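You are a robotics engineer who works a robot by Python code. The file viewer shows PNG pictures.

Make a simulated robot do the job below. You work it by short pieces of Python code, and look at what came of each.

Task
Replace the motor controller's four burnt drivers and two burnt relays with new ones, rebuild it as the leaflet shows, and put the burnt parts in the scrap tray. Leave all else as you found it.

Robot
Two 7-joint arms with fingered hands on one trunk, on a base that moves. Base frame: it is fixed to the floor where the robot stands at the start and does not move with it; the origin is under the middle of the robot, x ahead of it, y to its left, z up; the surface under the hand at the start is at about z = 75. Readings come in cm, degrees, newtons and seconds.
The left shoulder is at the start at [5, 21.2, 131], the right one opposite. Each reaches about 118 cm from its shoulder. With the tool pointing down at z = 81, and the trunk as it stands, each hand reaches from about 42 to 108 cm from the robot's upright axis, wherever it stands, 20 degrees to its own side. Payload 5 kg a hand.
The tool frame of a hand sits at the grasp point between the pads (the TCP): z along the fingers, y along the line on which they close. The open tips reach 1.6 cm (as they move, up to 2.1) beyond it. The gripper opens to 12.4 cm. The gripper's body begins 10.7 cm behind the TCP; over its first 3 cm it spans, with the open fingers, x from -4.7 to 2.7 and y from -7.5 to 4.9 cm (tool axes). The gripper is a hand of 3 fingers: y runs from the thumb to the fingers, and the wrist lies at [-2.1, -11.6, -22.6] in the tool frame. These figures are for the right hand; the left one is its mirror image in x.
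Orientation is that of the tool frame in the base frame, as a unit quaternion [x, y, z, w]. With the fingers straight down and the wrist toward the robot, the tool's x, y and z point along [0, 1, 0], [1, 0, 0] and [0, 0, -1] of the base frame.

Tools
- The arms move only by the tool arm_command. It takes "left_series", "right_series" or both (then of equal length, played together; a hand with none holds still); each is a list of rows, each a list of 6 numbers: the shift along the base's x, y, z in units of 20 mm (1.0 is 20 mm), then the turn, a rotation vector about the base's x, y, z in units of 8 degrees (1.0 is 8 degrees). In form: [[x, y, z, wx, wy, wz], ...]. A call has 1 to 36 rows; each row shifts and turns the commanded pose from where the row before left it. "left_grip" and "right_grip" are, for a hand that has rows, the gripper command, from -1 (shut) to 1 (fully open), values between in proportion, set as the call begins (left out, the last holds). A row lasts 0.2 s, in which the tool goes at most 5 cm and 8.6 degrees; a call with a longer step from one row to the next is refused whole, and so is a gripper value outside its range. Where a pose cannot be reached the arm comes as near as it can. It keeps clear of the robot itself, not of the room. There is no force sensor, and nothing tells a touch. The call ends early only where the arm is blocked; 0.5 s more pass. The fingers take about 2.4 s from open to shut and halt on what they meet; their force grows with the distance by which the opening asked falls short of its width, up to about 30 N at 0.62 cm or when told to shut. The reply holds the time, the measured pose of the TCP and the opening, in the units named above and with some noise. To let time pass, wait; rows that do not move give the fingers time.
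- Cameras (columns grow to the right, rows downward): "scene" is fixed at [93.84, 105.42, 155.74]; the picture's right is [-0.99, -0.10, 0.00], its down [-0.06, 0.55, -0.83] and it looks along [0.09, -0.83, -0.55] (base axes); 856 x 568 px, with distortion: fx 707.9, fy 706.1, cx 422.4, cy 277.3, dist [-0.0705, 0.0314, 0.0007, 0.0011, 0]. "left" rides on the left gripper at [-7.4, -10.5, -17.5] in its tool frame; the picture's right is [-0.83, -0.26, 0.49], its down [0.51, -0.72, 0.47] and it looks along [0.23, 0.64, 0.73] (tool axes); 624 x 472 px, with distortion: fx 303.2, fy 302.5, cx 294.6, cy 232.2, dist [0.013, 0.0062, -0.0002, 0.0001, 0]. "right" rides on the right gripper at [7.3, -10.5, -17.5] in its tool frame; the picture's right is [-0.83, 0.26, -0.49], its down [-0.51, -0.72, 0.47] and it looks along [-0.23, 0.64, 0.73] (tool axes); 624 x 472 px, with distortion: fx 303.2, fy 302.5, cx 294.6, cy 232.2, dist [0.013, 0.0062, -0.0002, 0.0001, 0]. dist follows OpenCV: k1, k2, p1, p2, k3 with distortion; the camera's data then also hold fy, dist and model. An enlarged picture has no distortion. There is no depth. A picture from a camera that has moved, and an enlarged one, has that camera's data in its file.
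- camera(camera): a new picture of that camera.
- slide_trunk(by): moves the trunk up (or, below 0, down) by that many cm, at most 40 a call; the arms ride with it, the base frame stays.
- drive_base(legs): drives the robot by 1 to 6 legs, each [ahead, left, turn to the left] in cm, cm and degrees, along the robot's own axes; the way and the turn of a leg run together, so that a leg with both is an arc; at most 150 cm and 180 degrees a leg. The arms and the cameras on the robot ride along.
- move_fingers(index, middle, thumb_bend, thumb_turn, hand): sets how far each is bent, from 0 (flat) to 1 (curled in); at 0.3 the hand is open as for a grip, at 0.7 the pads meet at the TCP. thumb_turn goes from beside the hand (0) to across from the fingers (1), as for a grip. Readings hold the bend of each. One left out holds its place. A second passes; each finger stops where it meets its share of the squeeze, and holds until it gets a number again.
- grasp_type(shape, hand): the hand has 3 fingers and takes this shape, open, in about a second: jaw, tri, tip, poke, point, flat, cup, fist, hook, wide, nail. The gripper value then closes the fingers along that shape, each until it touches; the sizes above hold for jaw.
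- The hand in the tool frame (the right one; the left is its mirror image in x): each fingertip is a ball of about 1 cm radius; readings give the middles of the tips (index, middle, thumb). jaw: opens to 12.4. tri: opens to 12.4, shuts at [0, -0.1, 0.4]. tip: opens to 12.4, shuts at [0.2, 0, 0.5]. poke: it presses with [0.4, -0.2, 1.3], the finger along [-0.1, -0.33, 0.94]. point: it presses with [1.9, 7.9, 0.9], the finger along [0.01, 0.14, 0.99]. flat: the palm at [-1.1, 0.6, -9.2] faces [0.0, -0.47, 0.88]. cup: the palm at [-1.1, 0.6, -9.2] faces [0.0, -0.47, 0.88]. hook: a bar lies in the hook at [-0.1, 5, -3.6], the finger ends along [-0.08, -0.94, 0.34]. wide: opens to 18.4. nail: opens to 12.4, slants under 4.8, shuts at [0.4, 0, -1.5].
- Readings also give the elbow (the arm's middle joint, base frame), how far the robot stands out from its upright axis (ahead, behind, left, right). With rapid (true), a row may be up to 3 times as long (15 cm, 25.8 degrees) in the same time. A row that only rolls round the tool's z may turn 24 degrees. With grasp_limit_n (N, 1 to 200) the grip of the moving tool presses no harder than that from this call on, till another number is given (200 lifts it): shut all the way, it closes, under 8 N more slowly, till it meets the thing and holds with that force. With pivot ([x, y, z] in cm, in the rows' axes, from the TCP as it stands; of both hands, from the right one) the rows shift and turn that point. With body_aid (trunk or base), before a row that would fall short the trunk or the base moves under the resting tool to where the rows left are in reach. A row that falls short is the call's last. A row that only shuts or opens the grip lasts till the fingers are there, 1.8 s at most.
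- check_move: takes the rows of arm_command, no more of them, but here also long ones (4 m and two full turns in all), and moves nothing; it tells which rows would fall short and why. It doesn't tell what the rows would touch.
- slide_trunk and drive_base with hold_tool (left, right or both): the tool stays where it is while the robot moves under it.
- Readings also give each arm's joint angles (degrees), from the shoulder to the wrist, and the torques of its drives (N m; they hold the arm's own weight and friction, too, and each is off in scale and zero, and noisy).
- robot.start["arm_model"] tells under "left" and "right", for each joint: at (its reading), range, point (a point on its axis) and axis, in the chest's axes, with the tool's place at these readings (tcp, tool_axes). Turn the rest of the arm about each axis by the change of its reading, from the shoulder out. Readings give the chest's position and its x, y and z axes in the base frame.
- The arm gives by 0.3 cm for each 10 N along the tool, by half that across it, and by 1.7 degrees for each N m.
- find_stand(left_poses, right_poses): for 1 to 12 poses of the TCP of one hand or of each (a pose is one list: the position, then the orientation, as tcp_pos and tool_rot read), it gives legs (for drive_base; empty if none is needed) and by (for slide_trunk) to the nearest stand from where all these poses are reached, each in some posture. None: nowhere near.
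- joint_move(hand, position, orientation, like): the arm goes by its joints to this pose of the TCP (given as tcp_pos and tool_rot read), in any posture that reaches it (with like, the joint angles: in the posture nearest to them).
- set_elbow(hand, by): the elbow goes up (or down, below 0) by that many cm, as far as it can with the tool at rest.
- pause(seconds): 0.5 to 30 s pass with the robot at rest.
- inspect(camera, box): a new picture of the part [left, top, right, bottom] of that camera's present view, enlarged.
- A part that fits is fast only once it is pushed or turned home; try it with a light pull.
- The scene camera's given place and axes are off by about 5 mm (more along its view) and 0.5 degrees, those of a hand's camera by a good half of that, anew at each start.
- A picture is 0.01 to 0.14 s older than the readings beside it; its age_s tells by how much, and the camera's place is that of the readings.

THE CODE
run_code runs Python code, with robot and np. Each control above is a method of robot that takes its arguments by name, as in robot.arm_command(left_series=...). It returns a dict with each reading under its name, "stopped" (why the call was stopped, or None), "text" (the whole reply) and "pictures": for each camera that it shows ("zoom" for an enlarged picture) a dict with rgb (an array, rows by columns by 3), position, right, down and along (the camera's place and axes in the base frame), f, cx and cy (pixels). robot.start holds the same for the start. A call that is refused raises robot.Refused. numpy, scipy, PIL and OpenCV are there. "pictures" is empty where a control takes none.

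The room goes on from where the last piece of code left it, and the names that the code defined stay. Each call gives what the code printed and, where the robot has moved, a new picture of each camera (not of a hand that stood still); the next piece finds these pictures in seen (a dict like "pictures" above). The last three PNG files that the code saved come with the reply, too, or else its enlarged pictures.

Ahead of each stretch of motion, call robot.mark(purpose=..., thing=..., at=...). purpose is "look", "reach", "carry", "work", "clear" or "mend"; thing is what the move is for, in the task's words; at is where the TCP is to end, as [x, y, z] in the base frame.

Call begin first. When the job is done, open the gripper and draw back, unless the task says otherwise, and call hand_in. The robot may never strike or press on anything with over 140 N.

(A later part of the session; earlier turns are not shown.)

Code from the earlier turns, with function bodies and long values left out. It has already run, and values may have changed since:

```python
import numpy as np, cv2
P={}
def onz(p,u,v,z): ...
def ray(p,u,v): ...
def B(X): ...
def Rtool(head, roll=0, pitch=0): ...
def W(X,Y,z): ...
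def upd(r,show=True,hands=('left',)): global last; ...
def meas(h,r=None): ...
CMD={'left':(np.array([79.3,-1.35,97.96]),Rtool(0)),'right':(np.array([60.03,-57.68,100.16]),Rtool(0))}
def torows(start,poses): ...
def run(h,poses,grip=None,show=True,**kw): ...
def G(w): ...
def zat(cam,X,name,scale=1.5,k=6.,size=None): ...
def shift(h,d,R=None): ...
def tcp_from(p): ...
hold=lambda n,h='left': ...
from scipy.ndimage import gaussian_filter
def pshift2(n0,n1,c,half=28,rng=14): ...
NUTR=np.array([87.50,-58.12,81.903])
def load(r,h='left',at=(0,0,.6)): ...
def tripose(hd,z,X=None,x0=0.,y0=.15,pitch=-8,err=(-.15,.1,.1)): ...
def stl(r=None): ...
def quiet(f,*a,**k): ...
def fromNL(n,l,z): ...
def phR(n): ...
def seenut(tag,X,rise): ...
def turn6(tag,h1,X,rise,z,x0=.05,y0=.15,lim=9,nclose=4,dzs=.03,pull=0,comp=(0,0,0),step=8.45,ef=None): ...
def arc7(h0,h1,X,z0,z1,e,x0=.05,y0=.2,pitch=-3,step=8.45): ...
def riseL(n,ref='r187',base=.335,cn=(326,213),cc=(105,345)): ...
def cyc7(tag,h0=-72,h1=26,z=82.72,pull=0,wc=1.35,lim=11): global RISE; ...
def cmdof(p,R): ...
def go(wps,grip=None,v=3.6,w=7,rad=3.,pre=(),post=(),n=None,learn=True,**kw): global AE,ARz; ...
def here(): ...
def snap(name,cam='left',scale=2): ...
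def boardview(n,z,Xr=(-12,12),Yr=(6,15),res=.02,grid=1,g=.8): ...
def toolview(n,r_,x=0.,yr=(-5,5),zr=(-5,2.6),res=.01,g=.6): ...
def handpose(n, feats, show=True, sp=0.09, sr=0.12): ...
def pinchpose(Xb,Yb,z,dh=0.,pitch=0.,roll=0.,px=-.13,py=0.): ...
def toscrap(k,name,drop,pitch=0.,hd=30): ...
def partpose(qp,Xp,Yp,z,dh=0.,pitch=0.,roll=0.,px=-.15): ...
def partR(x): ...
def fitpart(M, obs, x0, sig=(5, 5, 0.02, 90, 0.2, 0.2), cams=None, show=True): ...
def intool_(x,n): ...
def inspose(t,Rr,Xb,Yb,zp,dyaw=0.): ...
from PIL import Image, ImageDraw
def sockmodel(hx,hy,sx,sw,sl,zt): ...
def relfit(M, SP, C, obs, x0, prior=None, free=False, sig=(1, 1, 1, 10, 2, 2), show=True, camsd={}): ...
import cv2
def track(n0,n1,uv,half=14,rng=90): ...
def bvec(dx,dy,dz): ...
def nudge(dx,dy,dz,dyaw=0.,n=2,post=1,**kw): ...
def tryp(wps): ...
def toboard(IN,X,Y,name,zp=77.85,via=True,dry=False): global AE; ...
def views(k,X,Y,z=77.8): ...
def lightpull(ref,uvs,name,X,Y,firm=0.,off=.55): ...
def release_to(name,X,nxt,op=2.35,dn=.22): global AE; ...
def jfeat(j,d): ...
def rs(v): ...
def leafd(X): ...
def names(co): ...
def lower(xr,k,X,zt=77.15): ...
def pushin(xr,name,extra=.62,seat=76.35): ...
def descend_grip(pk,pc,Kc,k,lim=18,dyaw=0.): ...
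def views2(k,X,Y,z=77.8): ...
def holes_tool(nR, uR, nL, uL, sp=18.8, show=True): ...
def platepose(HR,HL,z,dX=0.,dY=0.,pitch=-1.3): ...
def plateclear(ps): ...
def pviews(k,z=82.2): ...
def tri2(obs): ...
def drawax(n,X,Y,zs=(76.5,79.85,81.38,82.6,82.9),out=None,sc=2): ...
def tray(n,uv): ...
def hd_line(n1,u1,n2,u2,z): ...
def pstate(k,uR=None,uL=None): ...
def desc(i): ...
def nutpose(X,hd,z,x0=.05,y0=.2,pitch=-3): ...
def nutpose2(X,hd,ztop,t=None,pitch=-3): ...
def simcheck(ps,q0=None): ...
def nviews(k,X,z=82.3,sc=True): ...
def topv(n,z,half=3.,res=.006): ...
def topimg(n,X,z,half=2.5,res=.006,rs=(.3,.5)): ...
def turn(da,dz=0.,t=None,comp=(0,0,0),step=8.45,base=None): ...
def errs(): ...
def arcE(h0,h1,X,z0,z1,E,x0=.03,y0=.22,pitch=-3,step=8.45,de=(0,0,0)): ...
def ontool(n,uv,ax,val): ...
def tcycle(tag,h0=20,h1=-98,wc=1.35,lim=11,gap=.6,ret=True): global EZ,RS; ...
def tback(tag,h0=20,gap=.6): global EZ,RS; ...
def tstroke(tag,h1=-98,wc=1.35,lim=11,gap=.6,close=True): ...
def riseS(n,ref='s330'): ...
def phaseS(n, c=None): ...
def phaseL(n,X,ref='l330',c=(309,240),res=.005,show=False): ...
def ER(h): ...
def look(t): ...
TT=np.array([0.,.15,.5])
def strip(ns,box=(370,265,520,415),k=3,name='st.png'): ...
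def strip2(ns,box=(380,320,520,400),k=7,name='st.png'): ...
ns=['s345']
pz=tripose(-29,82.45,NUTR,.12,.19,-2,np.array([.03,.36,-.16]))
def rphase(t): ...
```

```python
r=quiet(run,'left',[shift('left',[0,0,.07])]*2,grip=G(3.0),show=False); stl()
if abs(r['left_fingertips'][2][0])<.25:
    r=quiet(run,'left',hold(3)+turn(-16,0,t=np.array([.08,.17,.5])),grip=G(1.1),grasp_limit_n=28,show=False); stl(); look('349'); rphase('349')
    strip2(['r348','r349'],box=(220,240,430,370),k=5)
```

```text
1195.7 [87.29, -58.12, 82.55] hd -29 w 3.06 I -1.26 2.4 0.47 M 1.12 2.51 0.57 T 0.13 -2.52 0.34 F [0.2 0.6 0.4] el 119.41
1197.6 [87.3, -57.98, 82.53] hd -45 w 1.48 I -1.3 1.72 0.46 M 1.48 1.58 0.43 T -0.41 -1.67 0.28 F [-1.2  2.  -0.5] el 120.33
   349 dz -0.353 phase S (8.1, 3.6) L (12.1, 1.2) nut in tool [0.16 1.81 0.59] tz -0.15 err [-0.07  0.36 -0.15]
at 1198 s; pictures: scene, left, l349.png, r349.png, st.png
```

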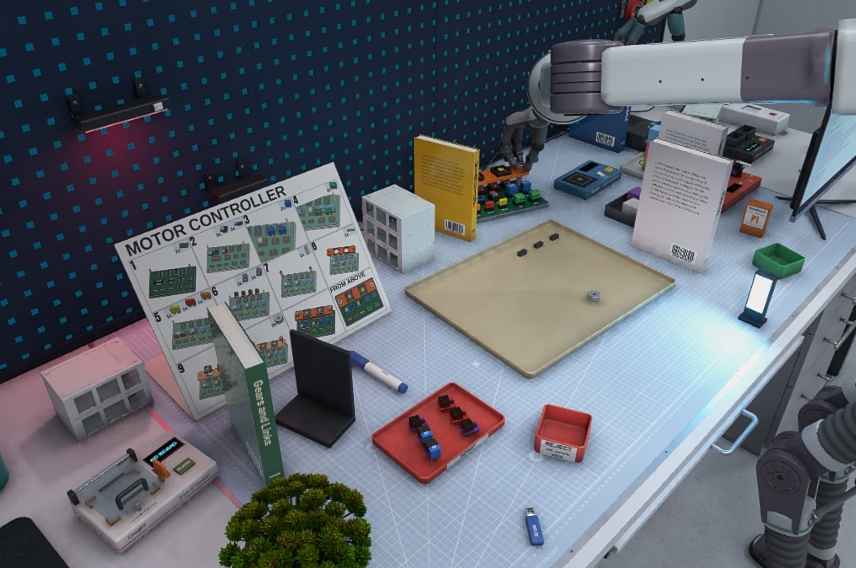

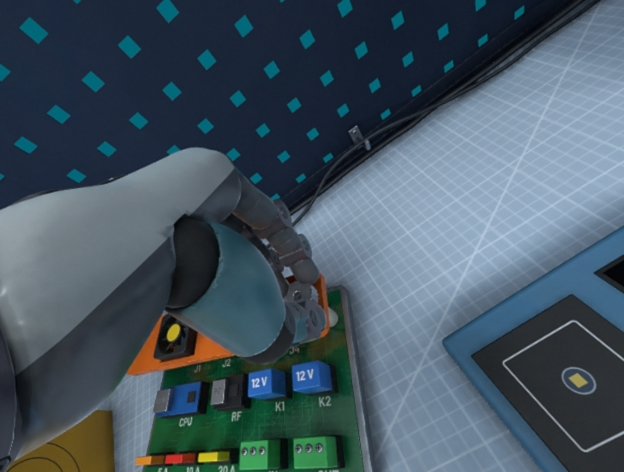

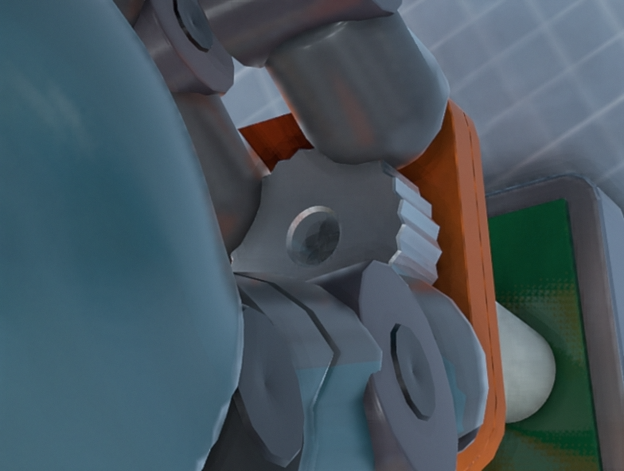

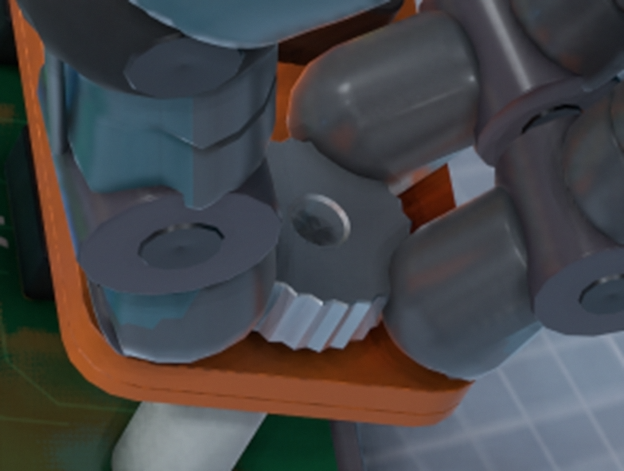

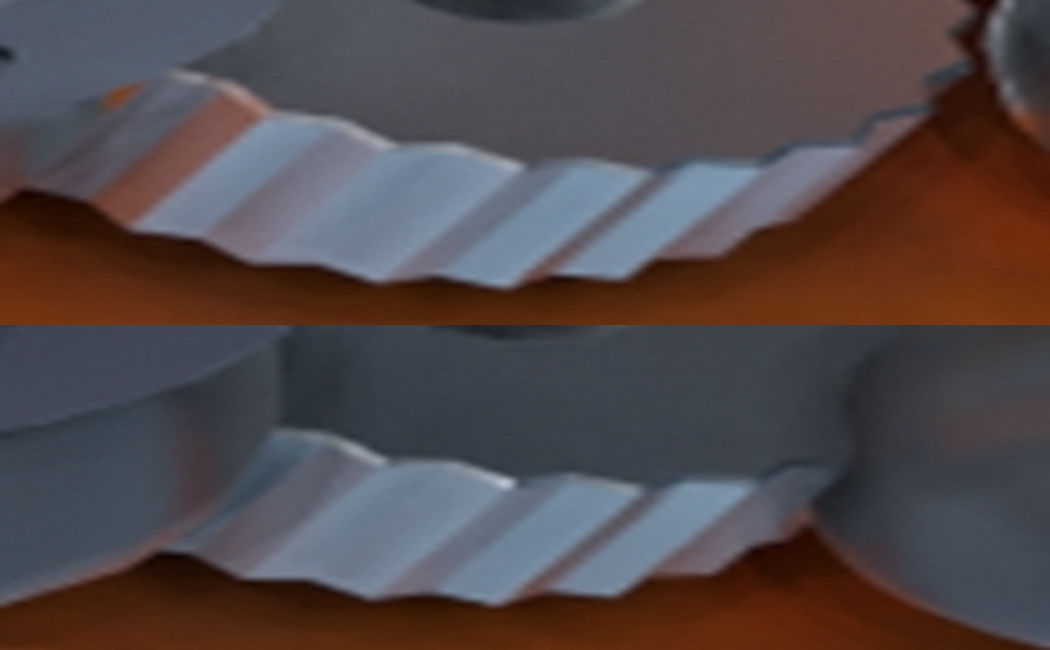

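```python
r=quiet(run,'left',turn(-13,0,t=np.array([.08,.17,.5])),show=False); stl(); look('350'); rphase('350')
strip2(['r349','r350'],box=(220,240,430,370),k=5,name='st2.png'); strip2(['s348','s349','s350'],box=(350,320,490,400))
```

```text
1198.6 [87.49, -57.9, 82.47] hd -57 w 1.52 I -1.27 1.77 0.54 M 1.36 1.39 0.42 T -0.2 -1.7 0.35 F [-4.5  4.7  1.1] el 121.12
   350 dz -0.348 phase S (2.7, 0.1) L (12.6, 1.2) nut in tool [0.96 1.03 0.72] tz -0.34 err [ 0.1   0.4  -0.21]
at 1199 s; pictures: scene, left, r350.png, st2.png, st.png
```

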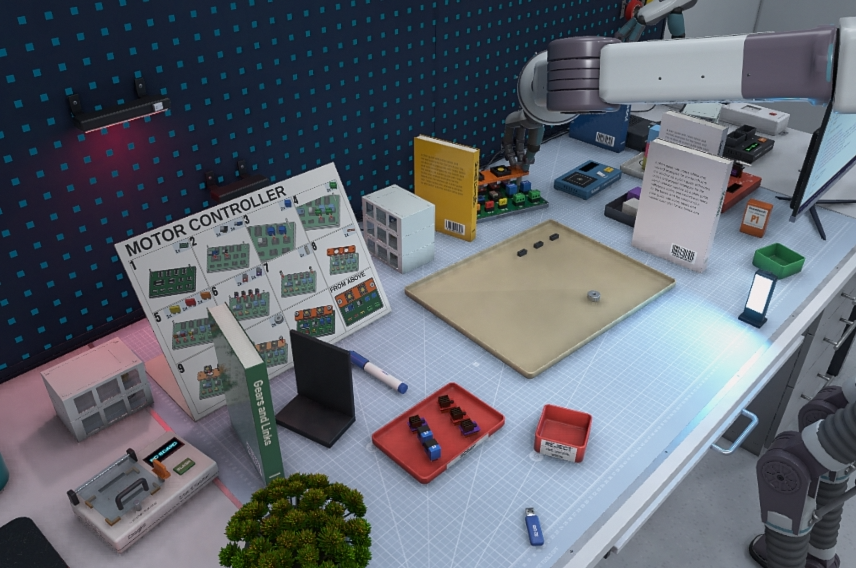

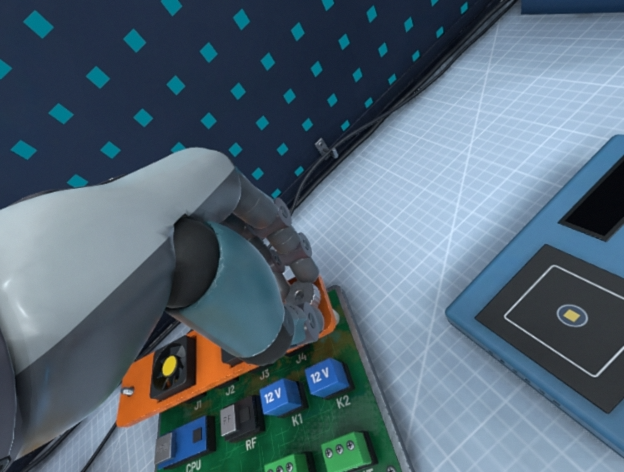

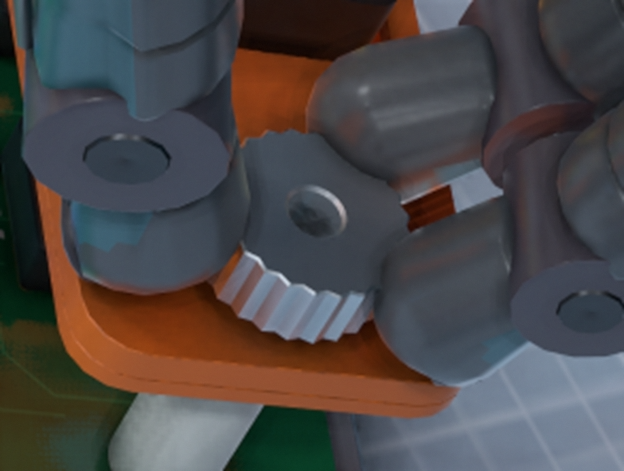

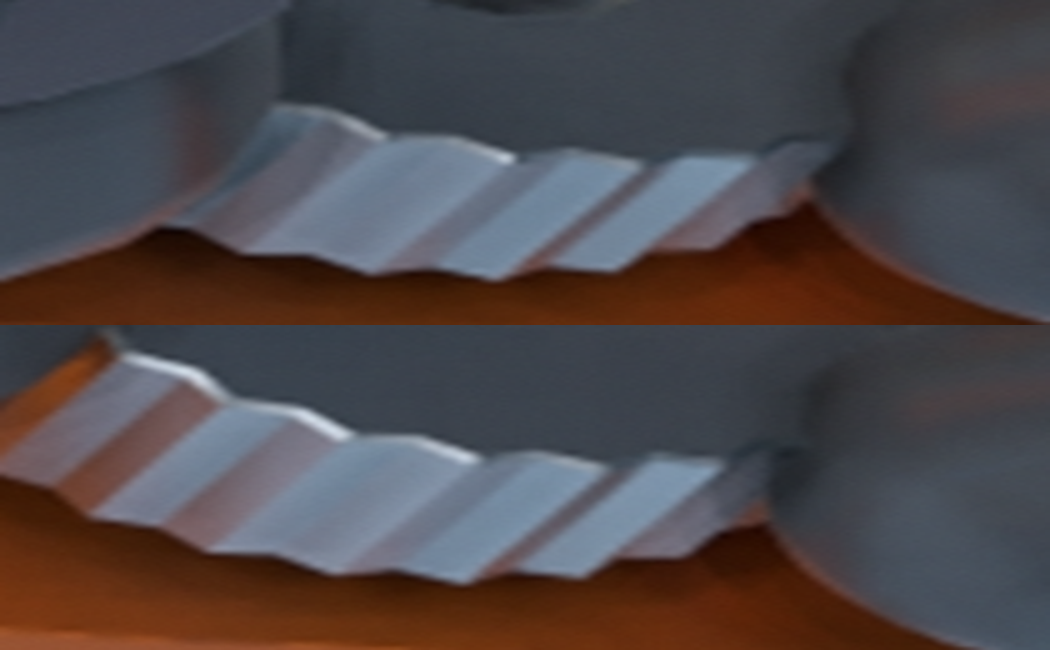

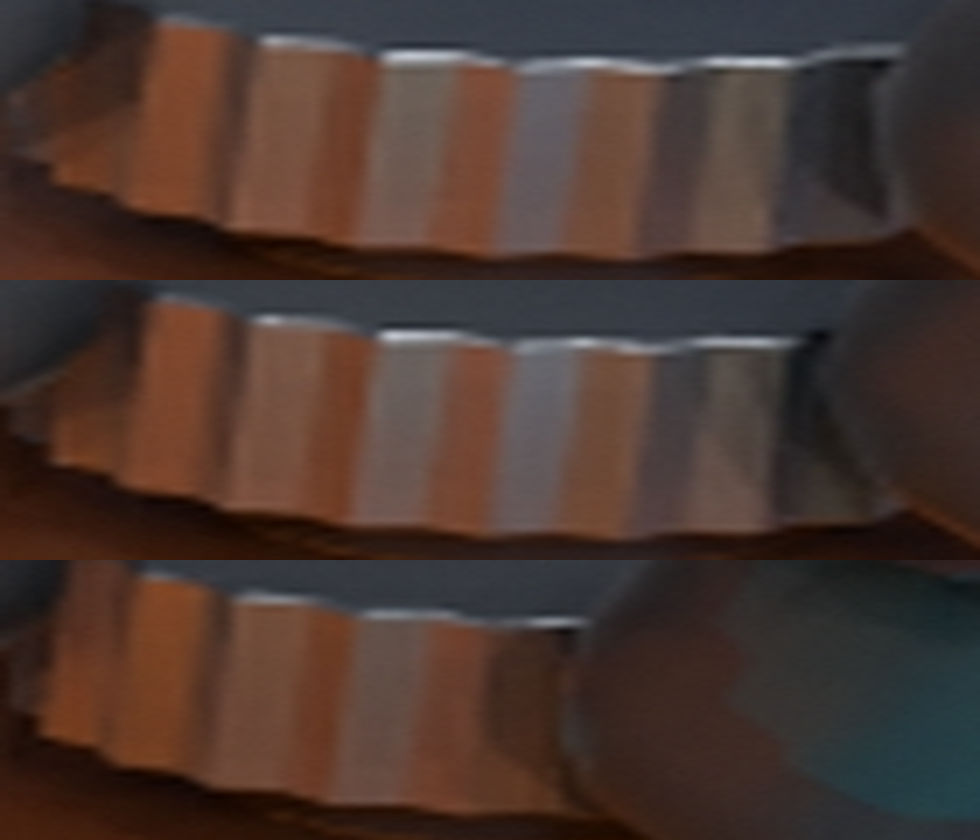

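```python
AE=np.array([0.03,.3,-.18]); N2=np.array([73.22,-10.35,76.66])
p0,R0=here()
robot.mark(purpose='clear',thing='right thumb nut',at=list(np.round(p0+[0,0,5],1)))
r=quiet(run,'left',hold(3)+[shift('left',[0,0,d]) for d in(.5,1.6,3.2,5)],grip=G(3.6),grasp_limit_n=11,show=False); stl()
print('board px',pshift2('s341r',zat('scene',NUTR,'s351r',1.,12) and 's351r',(480,510),30,12))
for hd in (-60,-50,-40):
    hov=nutpose(N2,hd,79.6); go([(fromNL(88,22,88),Rtool(-57,0,-2)),(fromNL(78,35,87),Rtool(-55,0,-3)),(hov[0]+[0,0,4],hov[1]),hov],dry=True)
```

```text
1201.5 [87.4, -58.06, 87.37] hd -58 w 3.85 I -1.18 2.85 0.51 M 1.21 2.81 0.32 T -0.03 -2.83 0.33 F [ 0.1 -0.6 -0.6] el 123.93
board px [0.07 0.02]
rows 17 clear (np.float64(5.5), 'wbook') row 6 q [  88.   75. -114.  132.    7.  -43.   78.]
rows 17 clear (np.float64(5.5), 'wbook') row 6 q [  86.   73. -113.  133.    5.  -53.   87.]
rows 17 clear (np.float64(5.5), 'wbook') row 6 q [  85.   71. -112.  135.    5.  -63.   96.]
at 1202 s; pictures: scene, left, s351r.png
```

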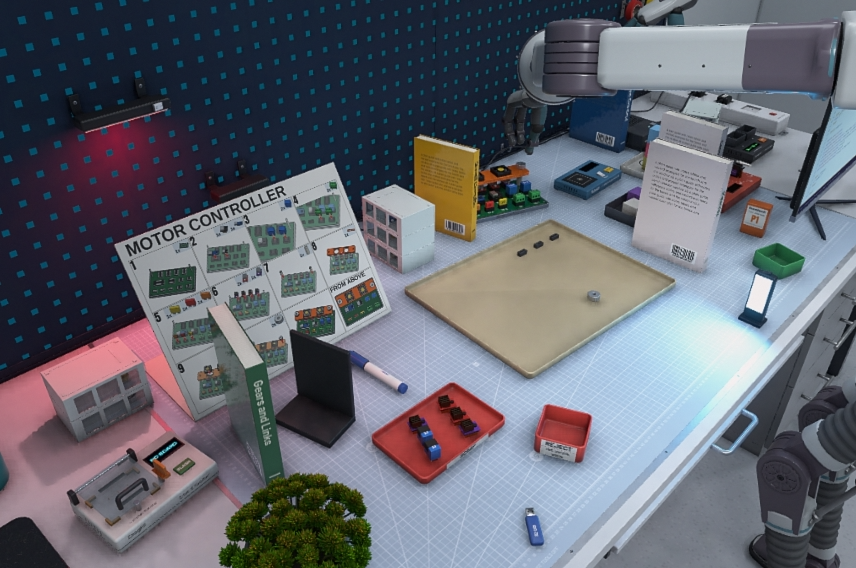

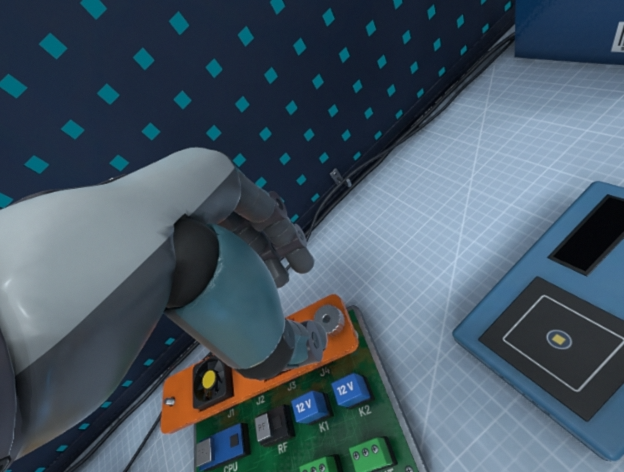

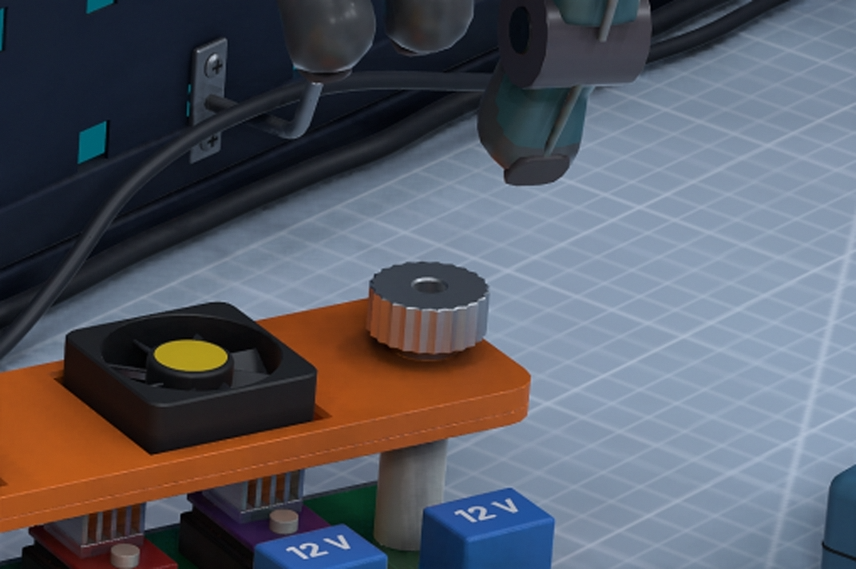

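```python
zat('left',W(-9.4,10.5,81),'l351L',1.,8)
hov=nutpose(N2,-45,79.6)
robot.mark(purpose='reach',thing='second thumb nut',at=list(np.round(nutpose(N2,-45,77.3)[0],1)))
go([(fromNL(88,22,88),Rtool(-57,0,-2)),(fromNL(78,35,87),Rtool(-52,0,-3)),(hov[0]+[0,0,4],hov[1]),hov],post=1)
zat('left',N2,'l352',1.5,6); zat('right',W(-9.4,10.5,81),'r352L',1.5,14); Image.open('l351L.png').save('x.png')
```

```text
rows 18 clear (np.float64(5.5), 'wbook') row 6 q [  86.   72. -113.  134.    4.  -58.   92.]
   err [ 0.02  0.39 -0.33] [ 0.02  0.01 -0.  ]
1205.6 [73.01, -10.13, 79.45] hd -45 w 3.85 I -1.18 2.85 0.51 M 1.21 2.81 0.32 T -0.03 -2.83 0.33 F [ 0.4 -1.1 -0.4] el 122.84
at 1206 s; pictures: scene, left, l352.png, r352L.png, x.png
```

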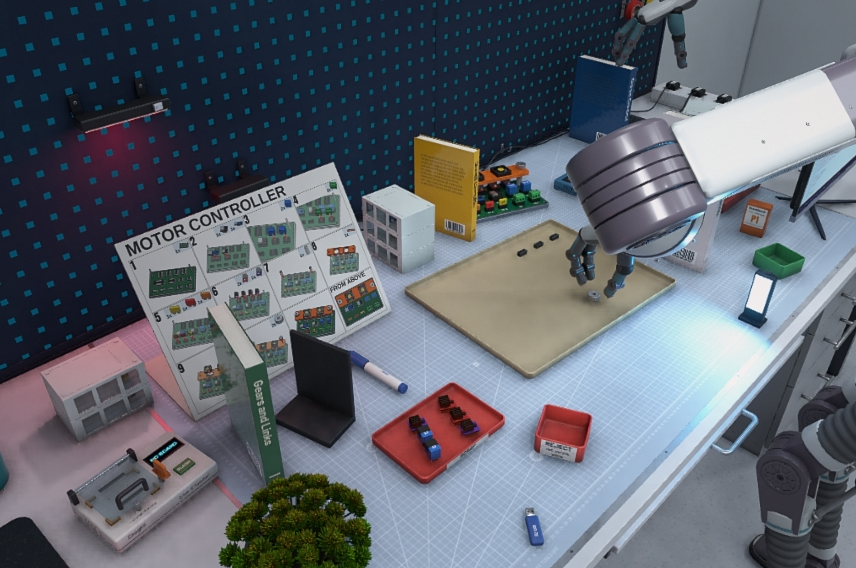

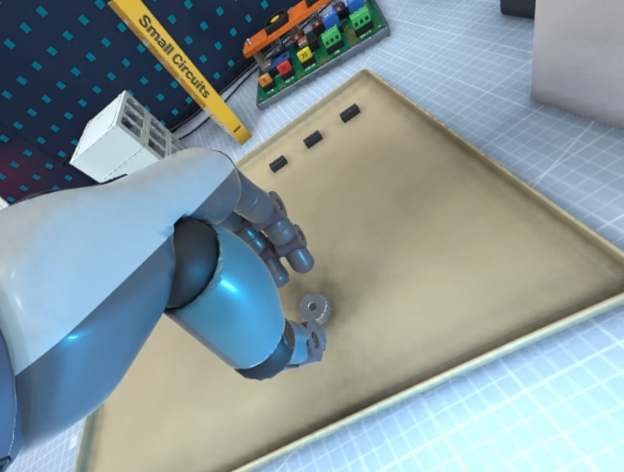

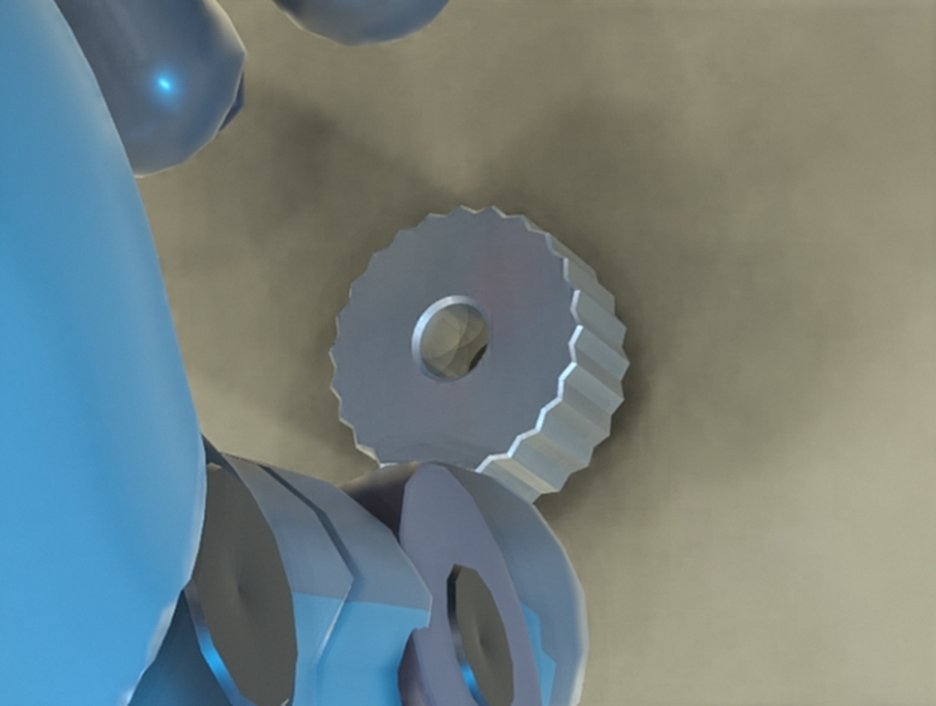

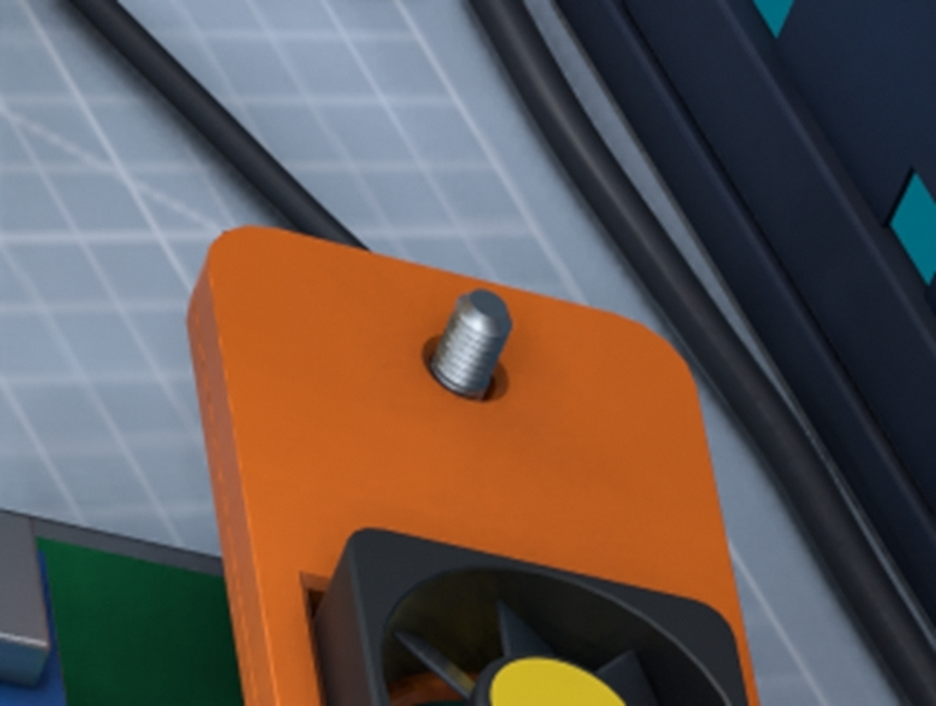

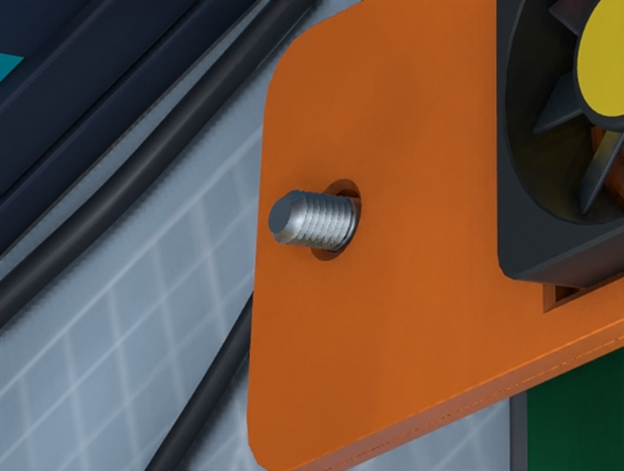

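```python
print('stud L',B(onz('r352L',487,299,81.38)),B(onz('l351L',280,215,81.38)),'hole',B(onz('r352L',465,368,80.44)),B(onz('l351L',335,220,80.44)))
X=onz('l352',453,338,76.66); p,R=tcp_from('l352'); print(X,p,meas('left')[0])
pt,Rt=nutpose(X,-45,77.28,.05,.25); d=pt-p; d[2]=77.28-.5*(p[2]+meas('left')[0][2])+.05; print(d)
assert np.linalg.norm(d[:2])<.6
r=quiet(run,'left',[shift('left',[d[0]*f,d[1]*f,d[2]*g]) for f,g in((.7,.35),(1,.7),(1,1),(1,1))],show=False); stl()
r=quiet(run,'left',hold(5),grip=G(1.35),grasp_limit_n=11,show=False); stl()
zat('left',X,'l353',1.,6); zat('scene',X,'s353',1.,14)
```

```text
stud L [-9.881 10.637 81.38 ] [-9.6   10.749 81.38 ] hole [-9.894 10.712 80.44 ] [-9.674 10.808 80.44 ]
[ 73.403 -10.436  76.66 ] [ 73.025 -10.19   79.689] [ 73.01 -10.13  79.45]
[ 0.145 -0.084 -2.239]
1206.5 [73.22, -10.29, 77.35] hd -45 w 3.85 I -1.18 2.85 0.51 M 1.21 2.81 0.32 T -0.03 -2.83 0.33 F [-0.2 -0.4  0.6] el 121.41
1208.7 [73.18, -10.47, 77.53] hd -45 w 1.66 I -1.18 1.61 0.47 M 1.35 1.72 0.38 T -0.03 -1.62 0.37 F [-0.3 -1.8  4.2] el 121.3
at 1209 s; pictures: scene, left, l353.png, s353.png
```

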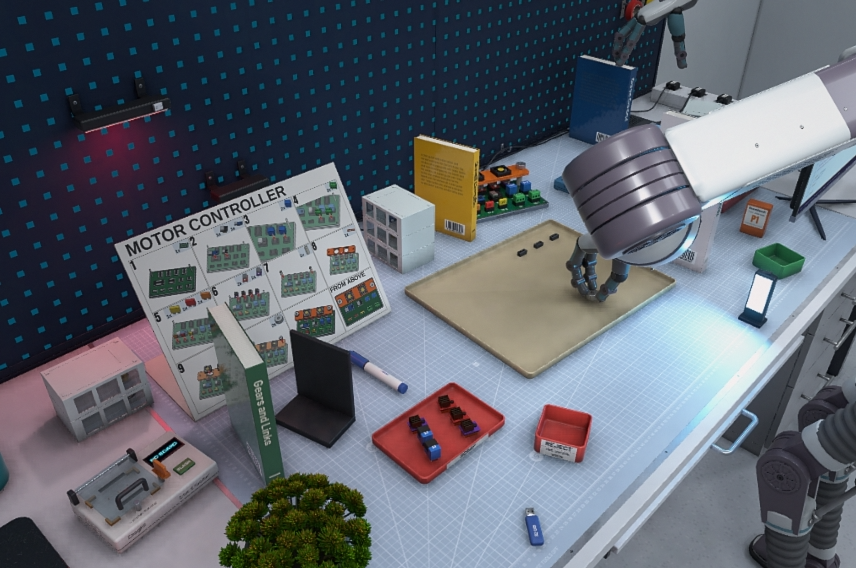

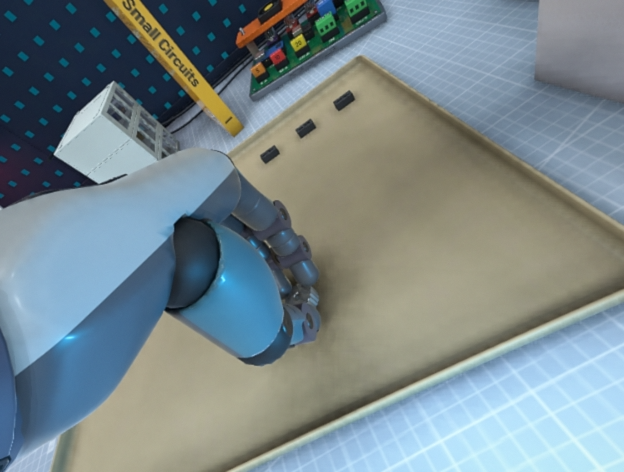

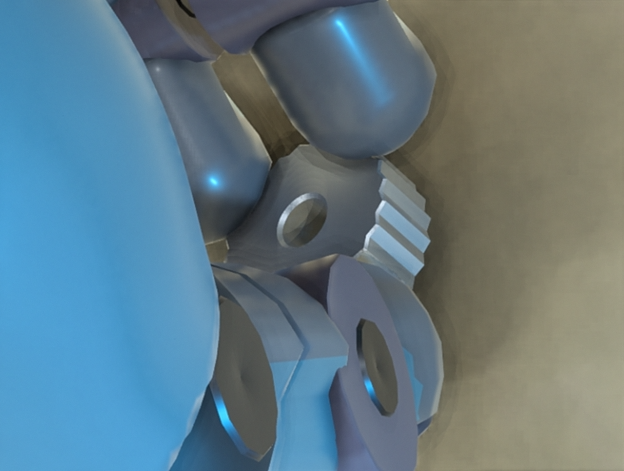

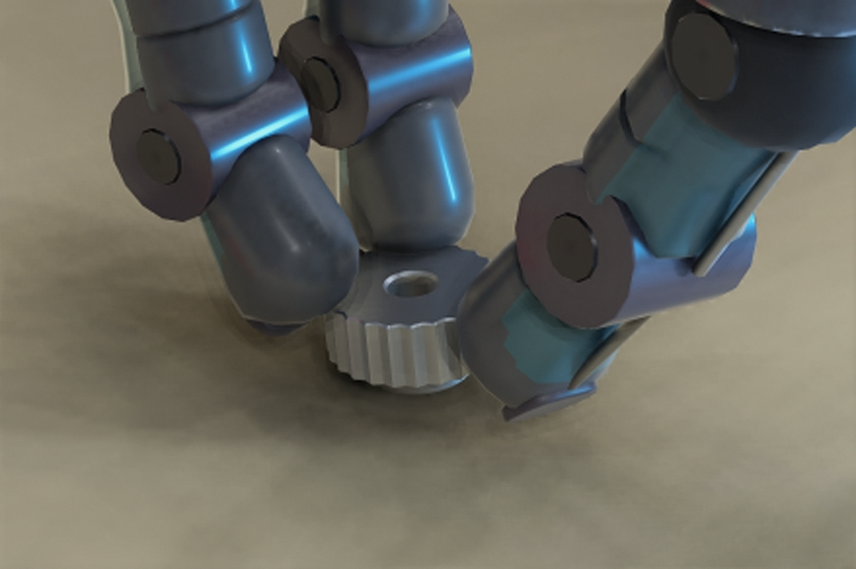

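```python
robot.mark(purpose='mend',thing='second thumb nut',at=list(np.round(nutpose(X,-45,77.2)[0],1)))
r=quiet(run,'left',hold(3),grip=G(3.1),show=False); stl()
zat('left',X,'l354',1.,6); zat('scene',X,'s354',1.,14); print(tcp_from('l354')[0],CMD['left'][0])
```

```text
1210.3 [73.05, -10.36, 77.39] hd -45 w 2.91 I -1.22 2.51 0.43 M 1.32 2.52 0.54 T -0.04 -2.62 0.47 F [ 0.4 -1.  -0.4] el 121.41
[ 73.123 -10.323  77.347] [ 73.138 -10.608  77.541]
at 1210 s; pictures: scene, left, l354.png, s354.png
```

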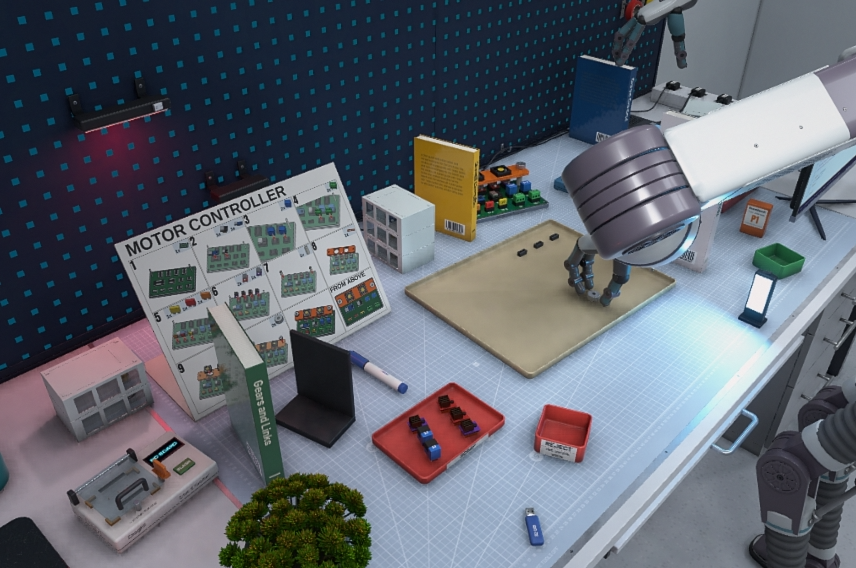

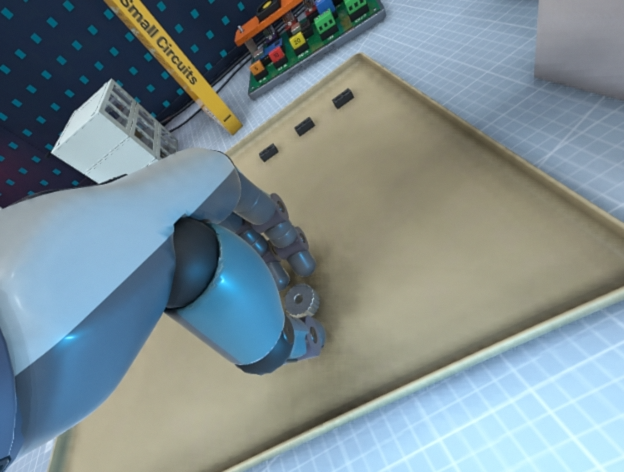

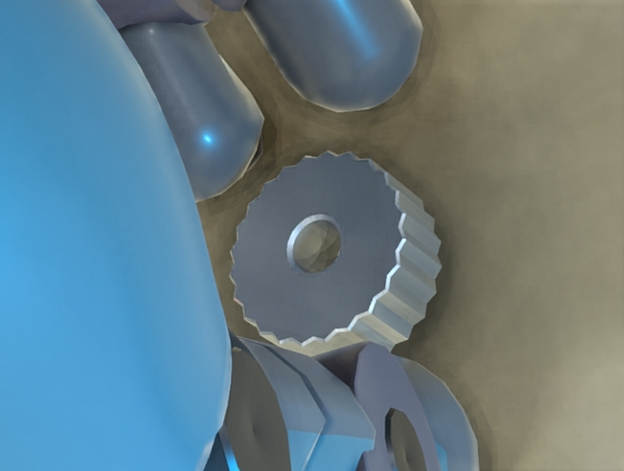

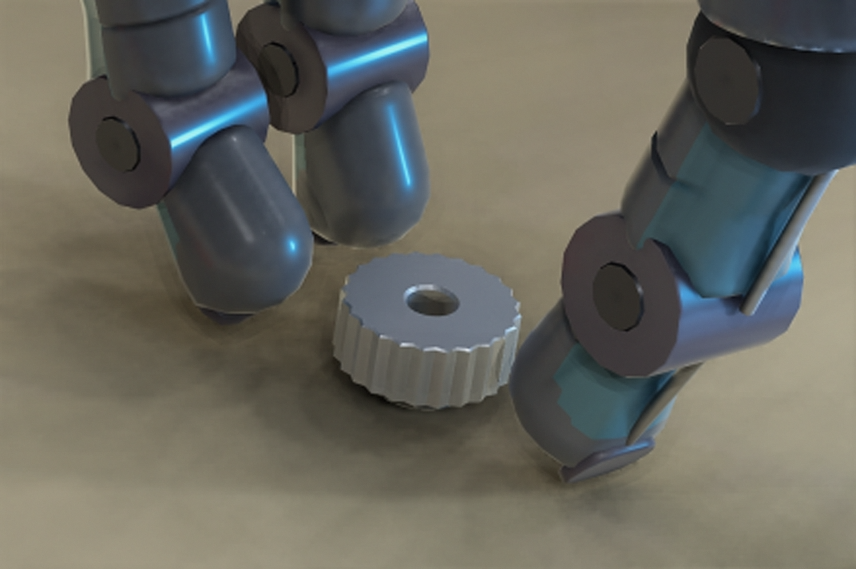

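```python
X=onz('l354',315,244,76.66); p,R=tcp_from('l354'); t=R.T@(X-p); print(t)
d=R@np.array([t[0]-.04,t[1]-.22,0]); d[2]=-.2; d[:2]*=.7; print(d)
r=quiet(run,'left',[shift('left',d)]*2,show=False); stl()
r=quiet(run,'left',hold(4),grip=G(1.35),grasp_limit_n=11,show=False); stl()
zat('left',X,'l355',1.,6); zat('scene',X,'s355',1.,14); print(tcp_from('l355')[0])
```

```text
[0.078 0.088 0.692]
[-0.046  0.084 -0.2  ]
1210.8 [73.06, -10.24, 77.35] hd -45 w 2.91 I -1.22 2.51 0.43 M 1.32 2.52 0.54 T -0.04 -2.62 0.47 F [ 0.2 -0.5  0.5] el 121.51
1212.4 [73.06, -10.22, 77.32] hd -45 w 1.95 I -1.13 2.0 0.39 M 1.21 1.72 0.35 T 0.0 -1.74 0.27 F [ 0.2 -0.8 -0. ] el 121.47
[ 73.027 -10.157  77.18 ]
at 1212 s; pictures: scene, left, l355.png, s355.png
```

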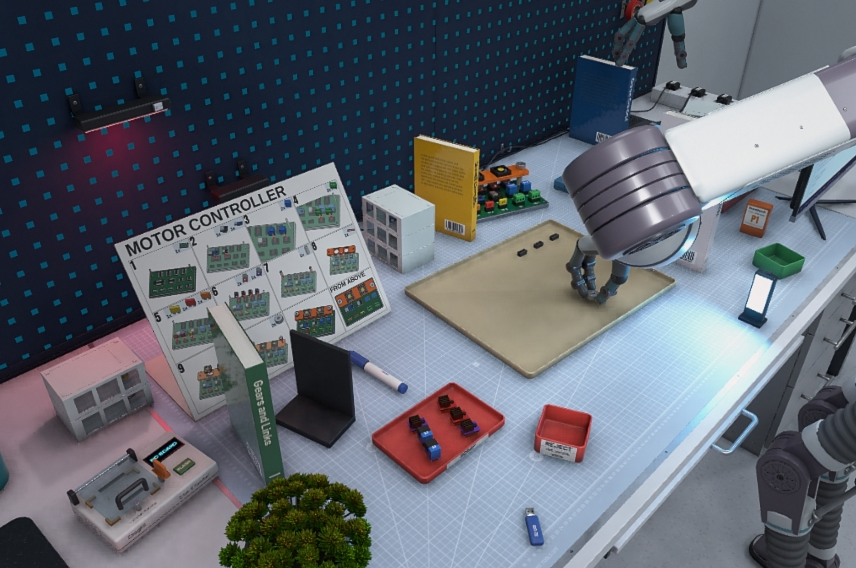

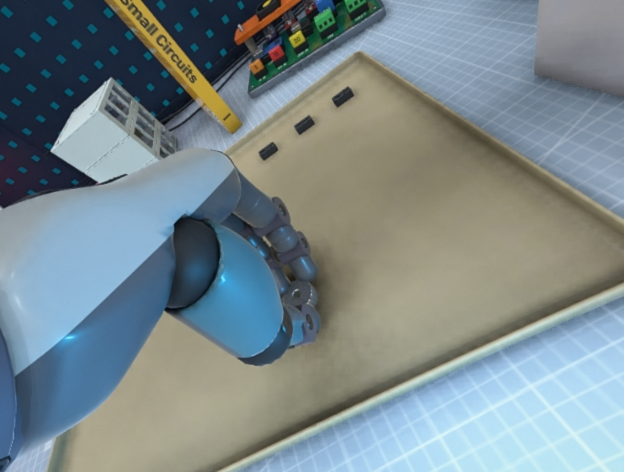

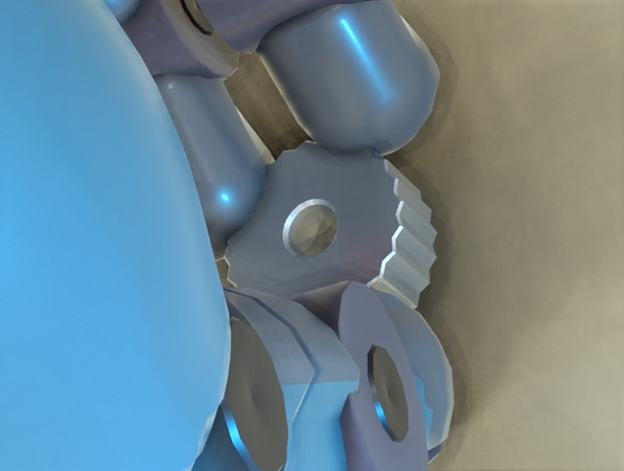

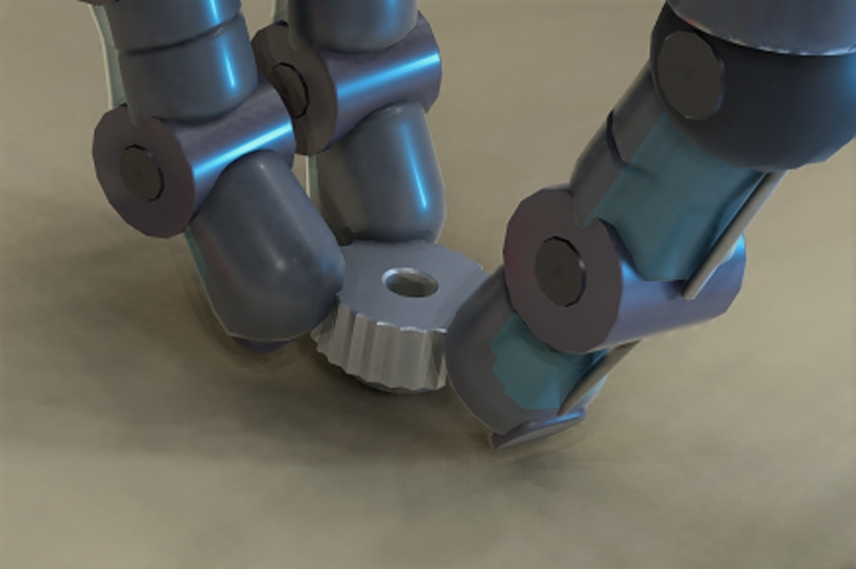

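```python
def ridge_plane(n,box):
    g=cv2.cvtColor(P[n]['rgb'],cv2.COLOR_RGB2GRAY).astype(float); g=gaussian_filter(g,1.); gy,gx=np.gradient(g)
    m=np.zeros(g.shape,np.uint8); cv2.fillPoly(m,[np.array(box,np.int32)],1); m=m>0
    J=np.array([[np.sum(gx[m]**2),np.sum((gx*gy)[m])],[np.sum((gx*gy)[m]),np.sum(gy[m]**2)]]); w,v=np.linalg.eigh(J); dd=v[:,0]; c=np.mean(box,0)
    a=ray(n,*c)[1]; b=ray(n,*(c+30*dd))[1]; nn=np.cross(a,b); nn/=np.linalg.norm(nn); return nn,w[1]/w[0]
def axis_of(obs):
    N=np.array([ridge_plane(n,b)[0] for n,b in obs]); print('  coherence',[round(ridge_plane(n,b)[1],1) for n,b in obs]); a=np.linalg.svd(N)[2][-1]; return a*np.sign(a[2])
a0=axis_of([('s354',[(382,355),(470,360),(466,392),(378,385)]),('l354',[(408,222),(428,240),(428,290),(398,305),(392,290),(408,262)])])
a1=axis_of([('s355',[(362,330),(440,340),(438,378),(352,365)]),('l355',[(408,208),(426,228),(426,270),(400,285),(392,272),(404,245)])])
R=meas('left')[1]
print('flat',np.degrees(a0[:2]),'held',np.degrees(a1[:2]),'held-flat in tool x,y',np.degrees(R.T@(a1-a0))[:2])
S=Image.new('RGB',(1200,1000))
for i,(n,b) in enumerate([('s354',(320,230,540,420)),('s355',(300,215,520,405)),('l354',(220,140,460,360)),('l355',(215,125,455,345))]): S.paste(Image.fromarray(P[n]['rgb']).crop(b).resize((600,500),Image.LANCZOS),(600*(i%2),500*(i//2)))
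S.save('cmp.png')
```

```text
coherence [np.float64(17.7), np.float64(33.5)]
  coherence [np.float64(18.6), np.float64(23.2)]
flat [ 0.553 -1.354] held [ 2.472 -2.521] held-flat in tool x,y [0.529 2.175]
at 1212 s; pictures: cmp.png
```

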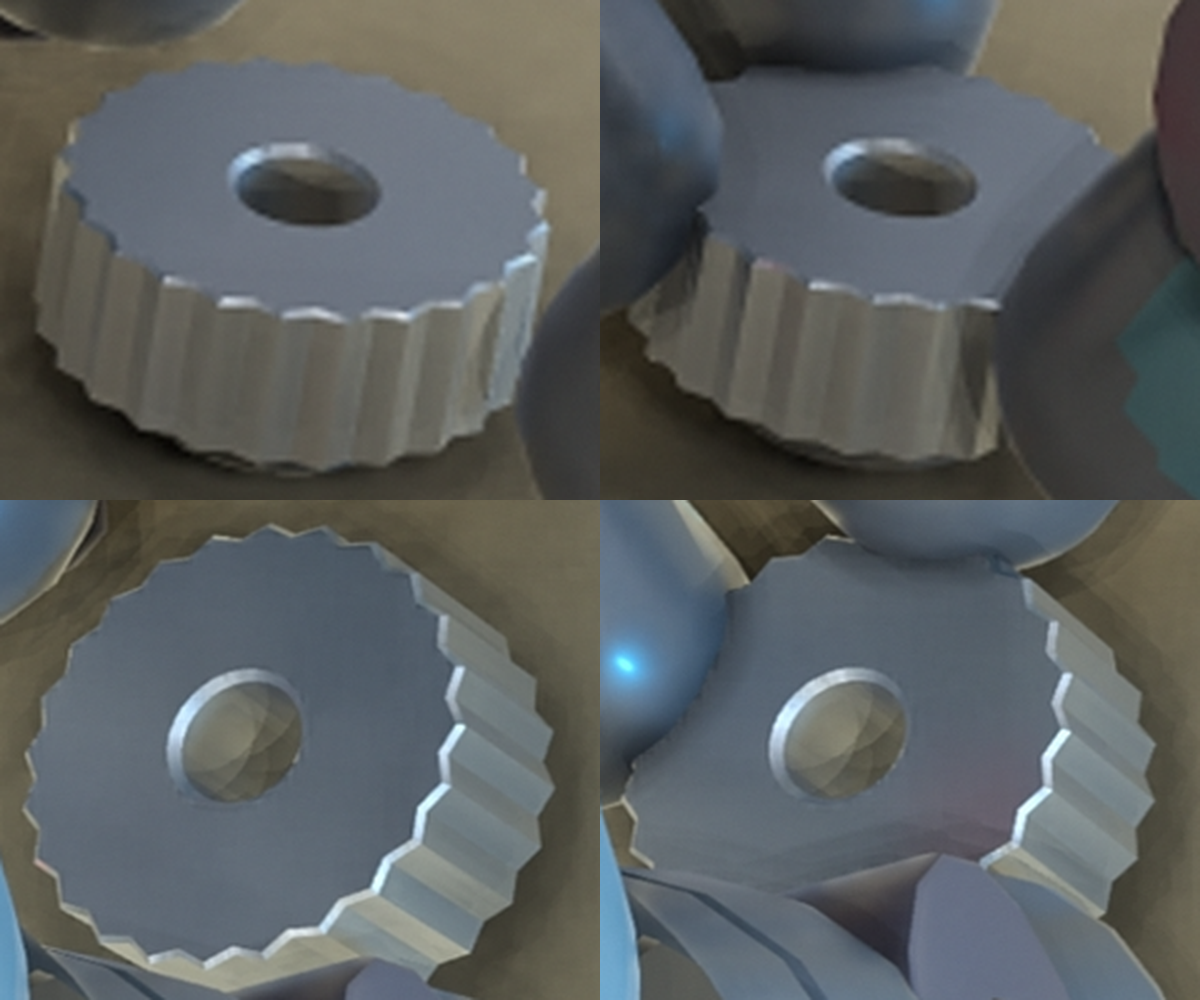

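```python
Xn=onz('l355',311,228,76.66-.07); p,R=tcp_from('l355'); NT=R.T@(Xn-p); print('nut in tool',NT)
SL=W(-9.45,10.6,81.9)
p0,R0=here(); hv=nutpose2(SL,26,84.2)
wps=[(p0+[0,0,4.5],R0),(fromNL(78,34,86.5),Rtool(-40,0,-3)),(fromNL(98,28,88),Rtool(0,0,-3)),(hv[0]+[0,0,2.5],hv[1]),hv]
ps=go(wps,dry=True)
ps2=ps+[cmdof(*nutpose2(SL,h,82.2)) for h in np.arange(26,-82,-8)]
qs,cl=simcheck(ps2)
for i in range(0,len(qs),2): print(i,np.round(qs[i]),cl[i])
rows=torows(CMD['left'],ps2); print(len(rows)); print(robot.check_move(left_series=rows)['text'][:600])
```

```text
nut in tool [0.061 0.448 0.615]
rows 18 clear (np.float64(3.5), 'wall') row 16 q [ 95.  11. -93.  44.  45. -86. 108.]
0 [  85.   71. -113.  133.    3.  -58.   93.] (np.float64(13.2), 'lamp')
2 [  90.   70. -111.  134.   12.  -60.   89.] (np.float64(13.0), 'wbook')
4 [  94.   64. -108.  129.   20.  -62.   88.] (np.float64(10.6), 'wbook')
6 [  97.   58. -105.  122.   27.  -65.   88.] (np.float64(8.2), 'wbook')
8 [  97.   49. -102.  113.   31.  -73.   96.] (np.float64(5.9), 'ybook0')
10 [ 97.  40. -99. 101.  36. -80. 102.] (np.float64(4.9), 'ybook0')
12 [ 97.  31. -96.  86.  40. -86. 106.] (np.float64(6.3), 'ybook0')
14 [ 97.  22. -94.  68.  43. -88. 108.] (np.float64(6.5), 'ybook2')
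16 [ 96.  12. -93.  45.  45. -87. 108.] (np.float64(3.5), 'wall')
18 [ 94.  10. -93.  41.  44. -84. 108.] (np.float64(3.5), 'wall')
20 [ 94.  17. -95.  53.  42. -77. 100.] (np.float64(3.6), 'wall')
22 [ 95.  22. -97.  60.  41. -67.  90.] (np.float64(3.1), 'wall')
24 [ 95.  26. -98.  64.  42. -56.  78.] (np.float64(2.7), 'wall')
26 [ 96.  29. -98.  65.  48. -45.  61.] (np.float64(2.6), 'wall')
28 [  96.   31. -100.   63.   63.  -34.   37.] (np.float64(2.7), 'wall')
30 [ 95.  31. -97.  57.  88. -31.  -1.] (np.float64(1.3), 'ybook1')
32
every row is in reach
left fingertips at the last pose, as now bent (base frame): [[102.9, -50.2, 82.6], [105.2, -49.5, 82.6], [103.3, -46.3, 82.5]]
at 1212 s; pictures: scene
```

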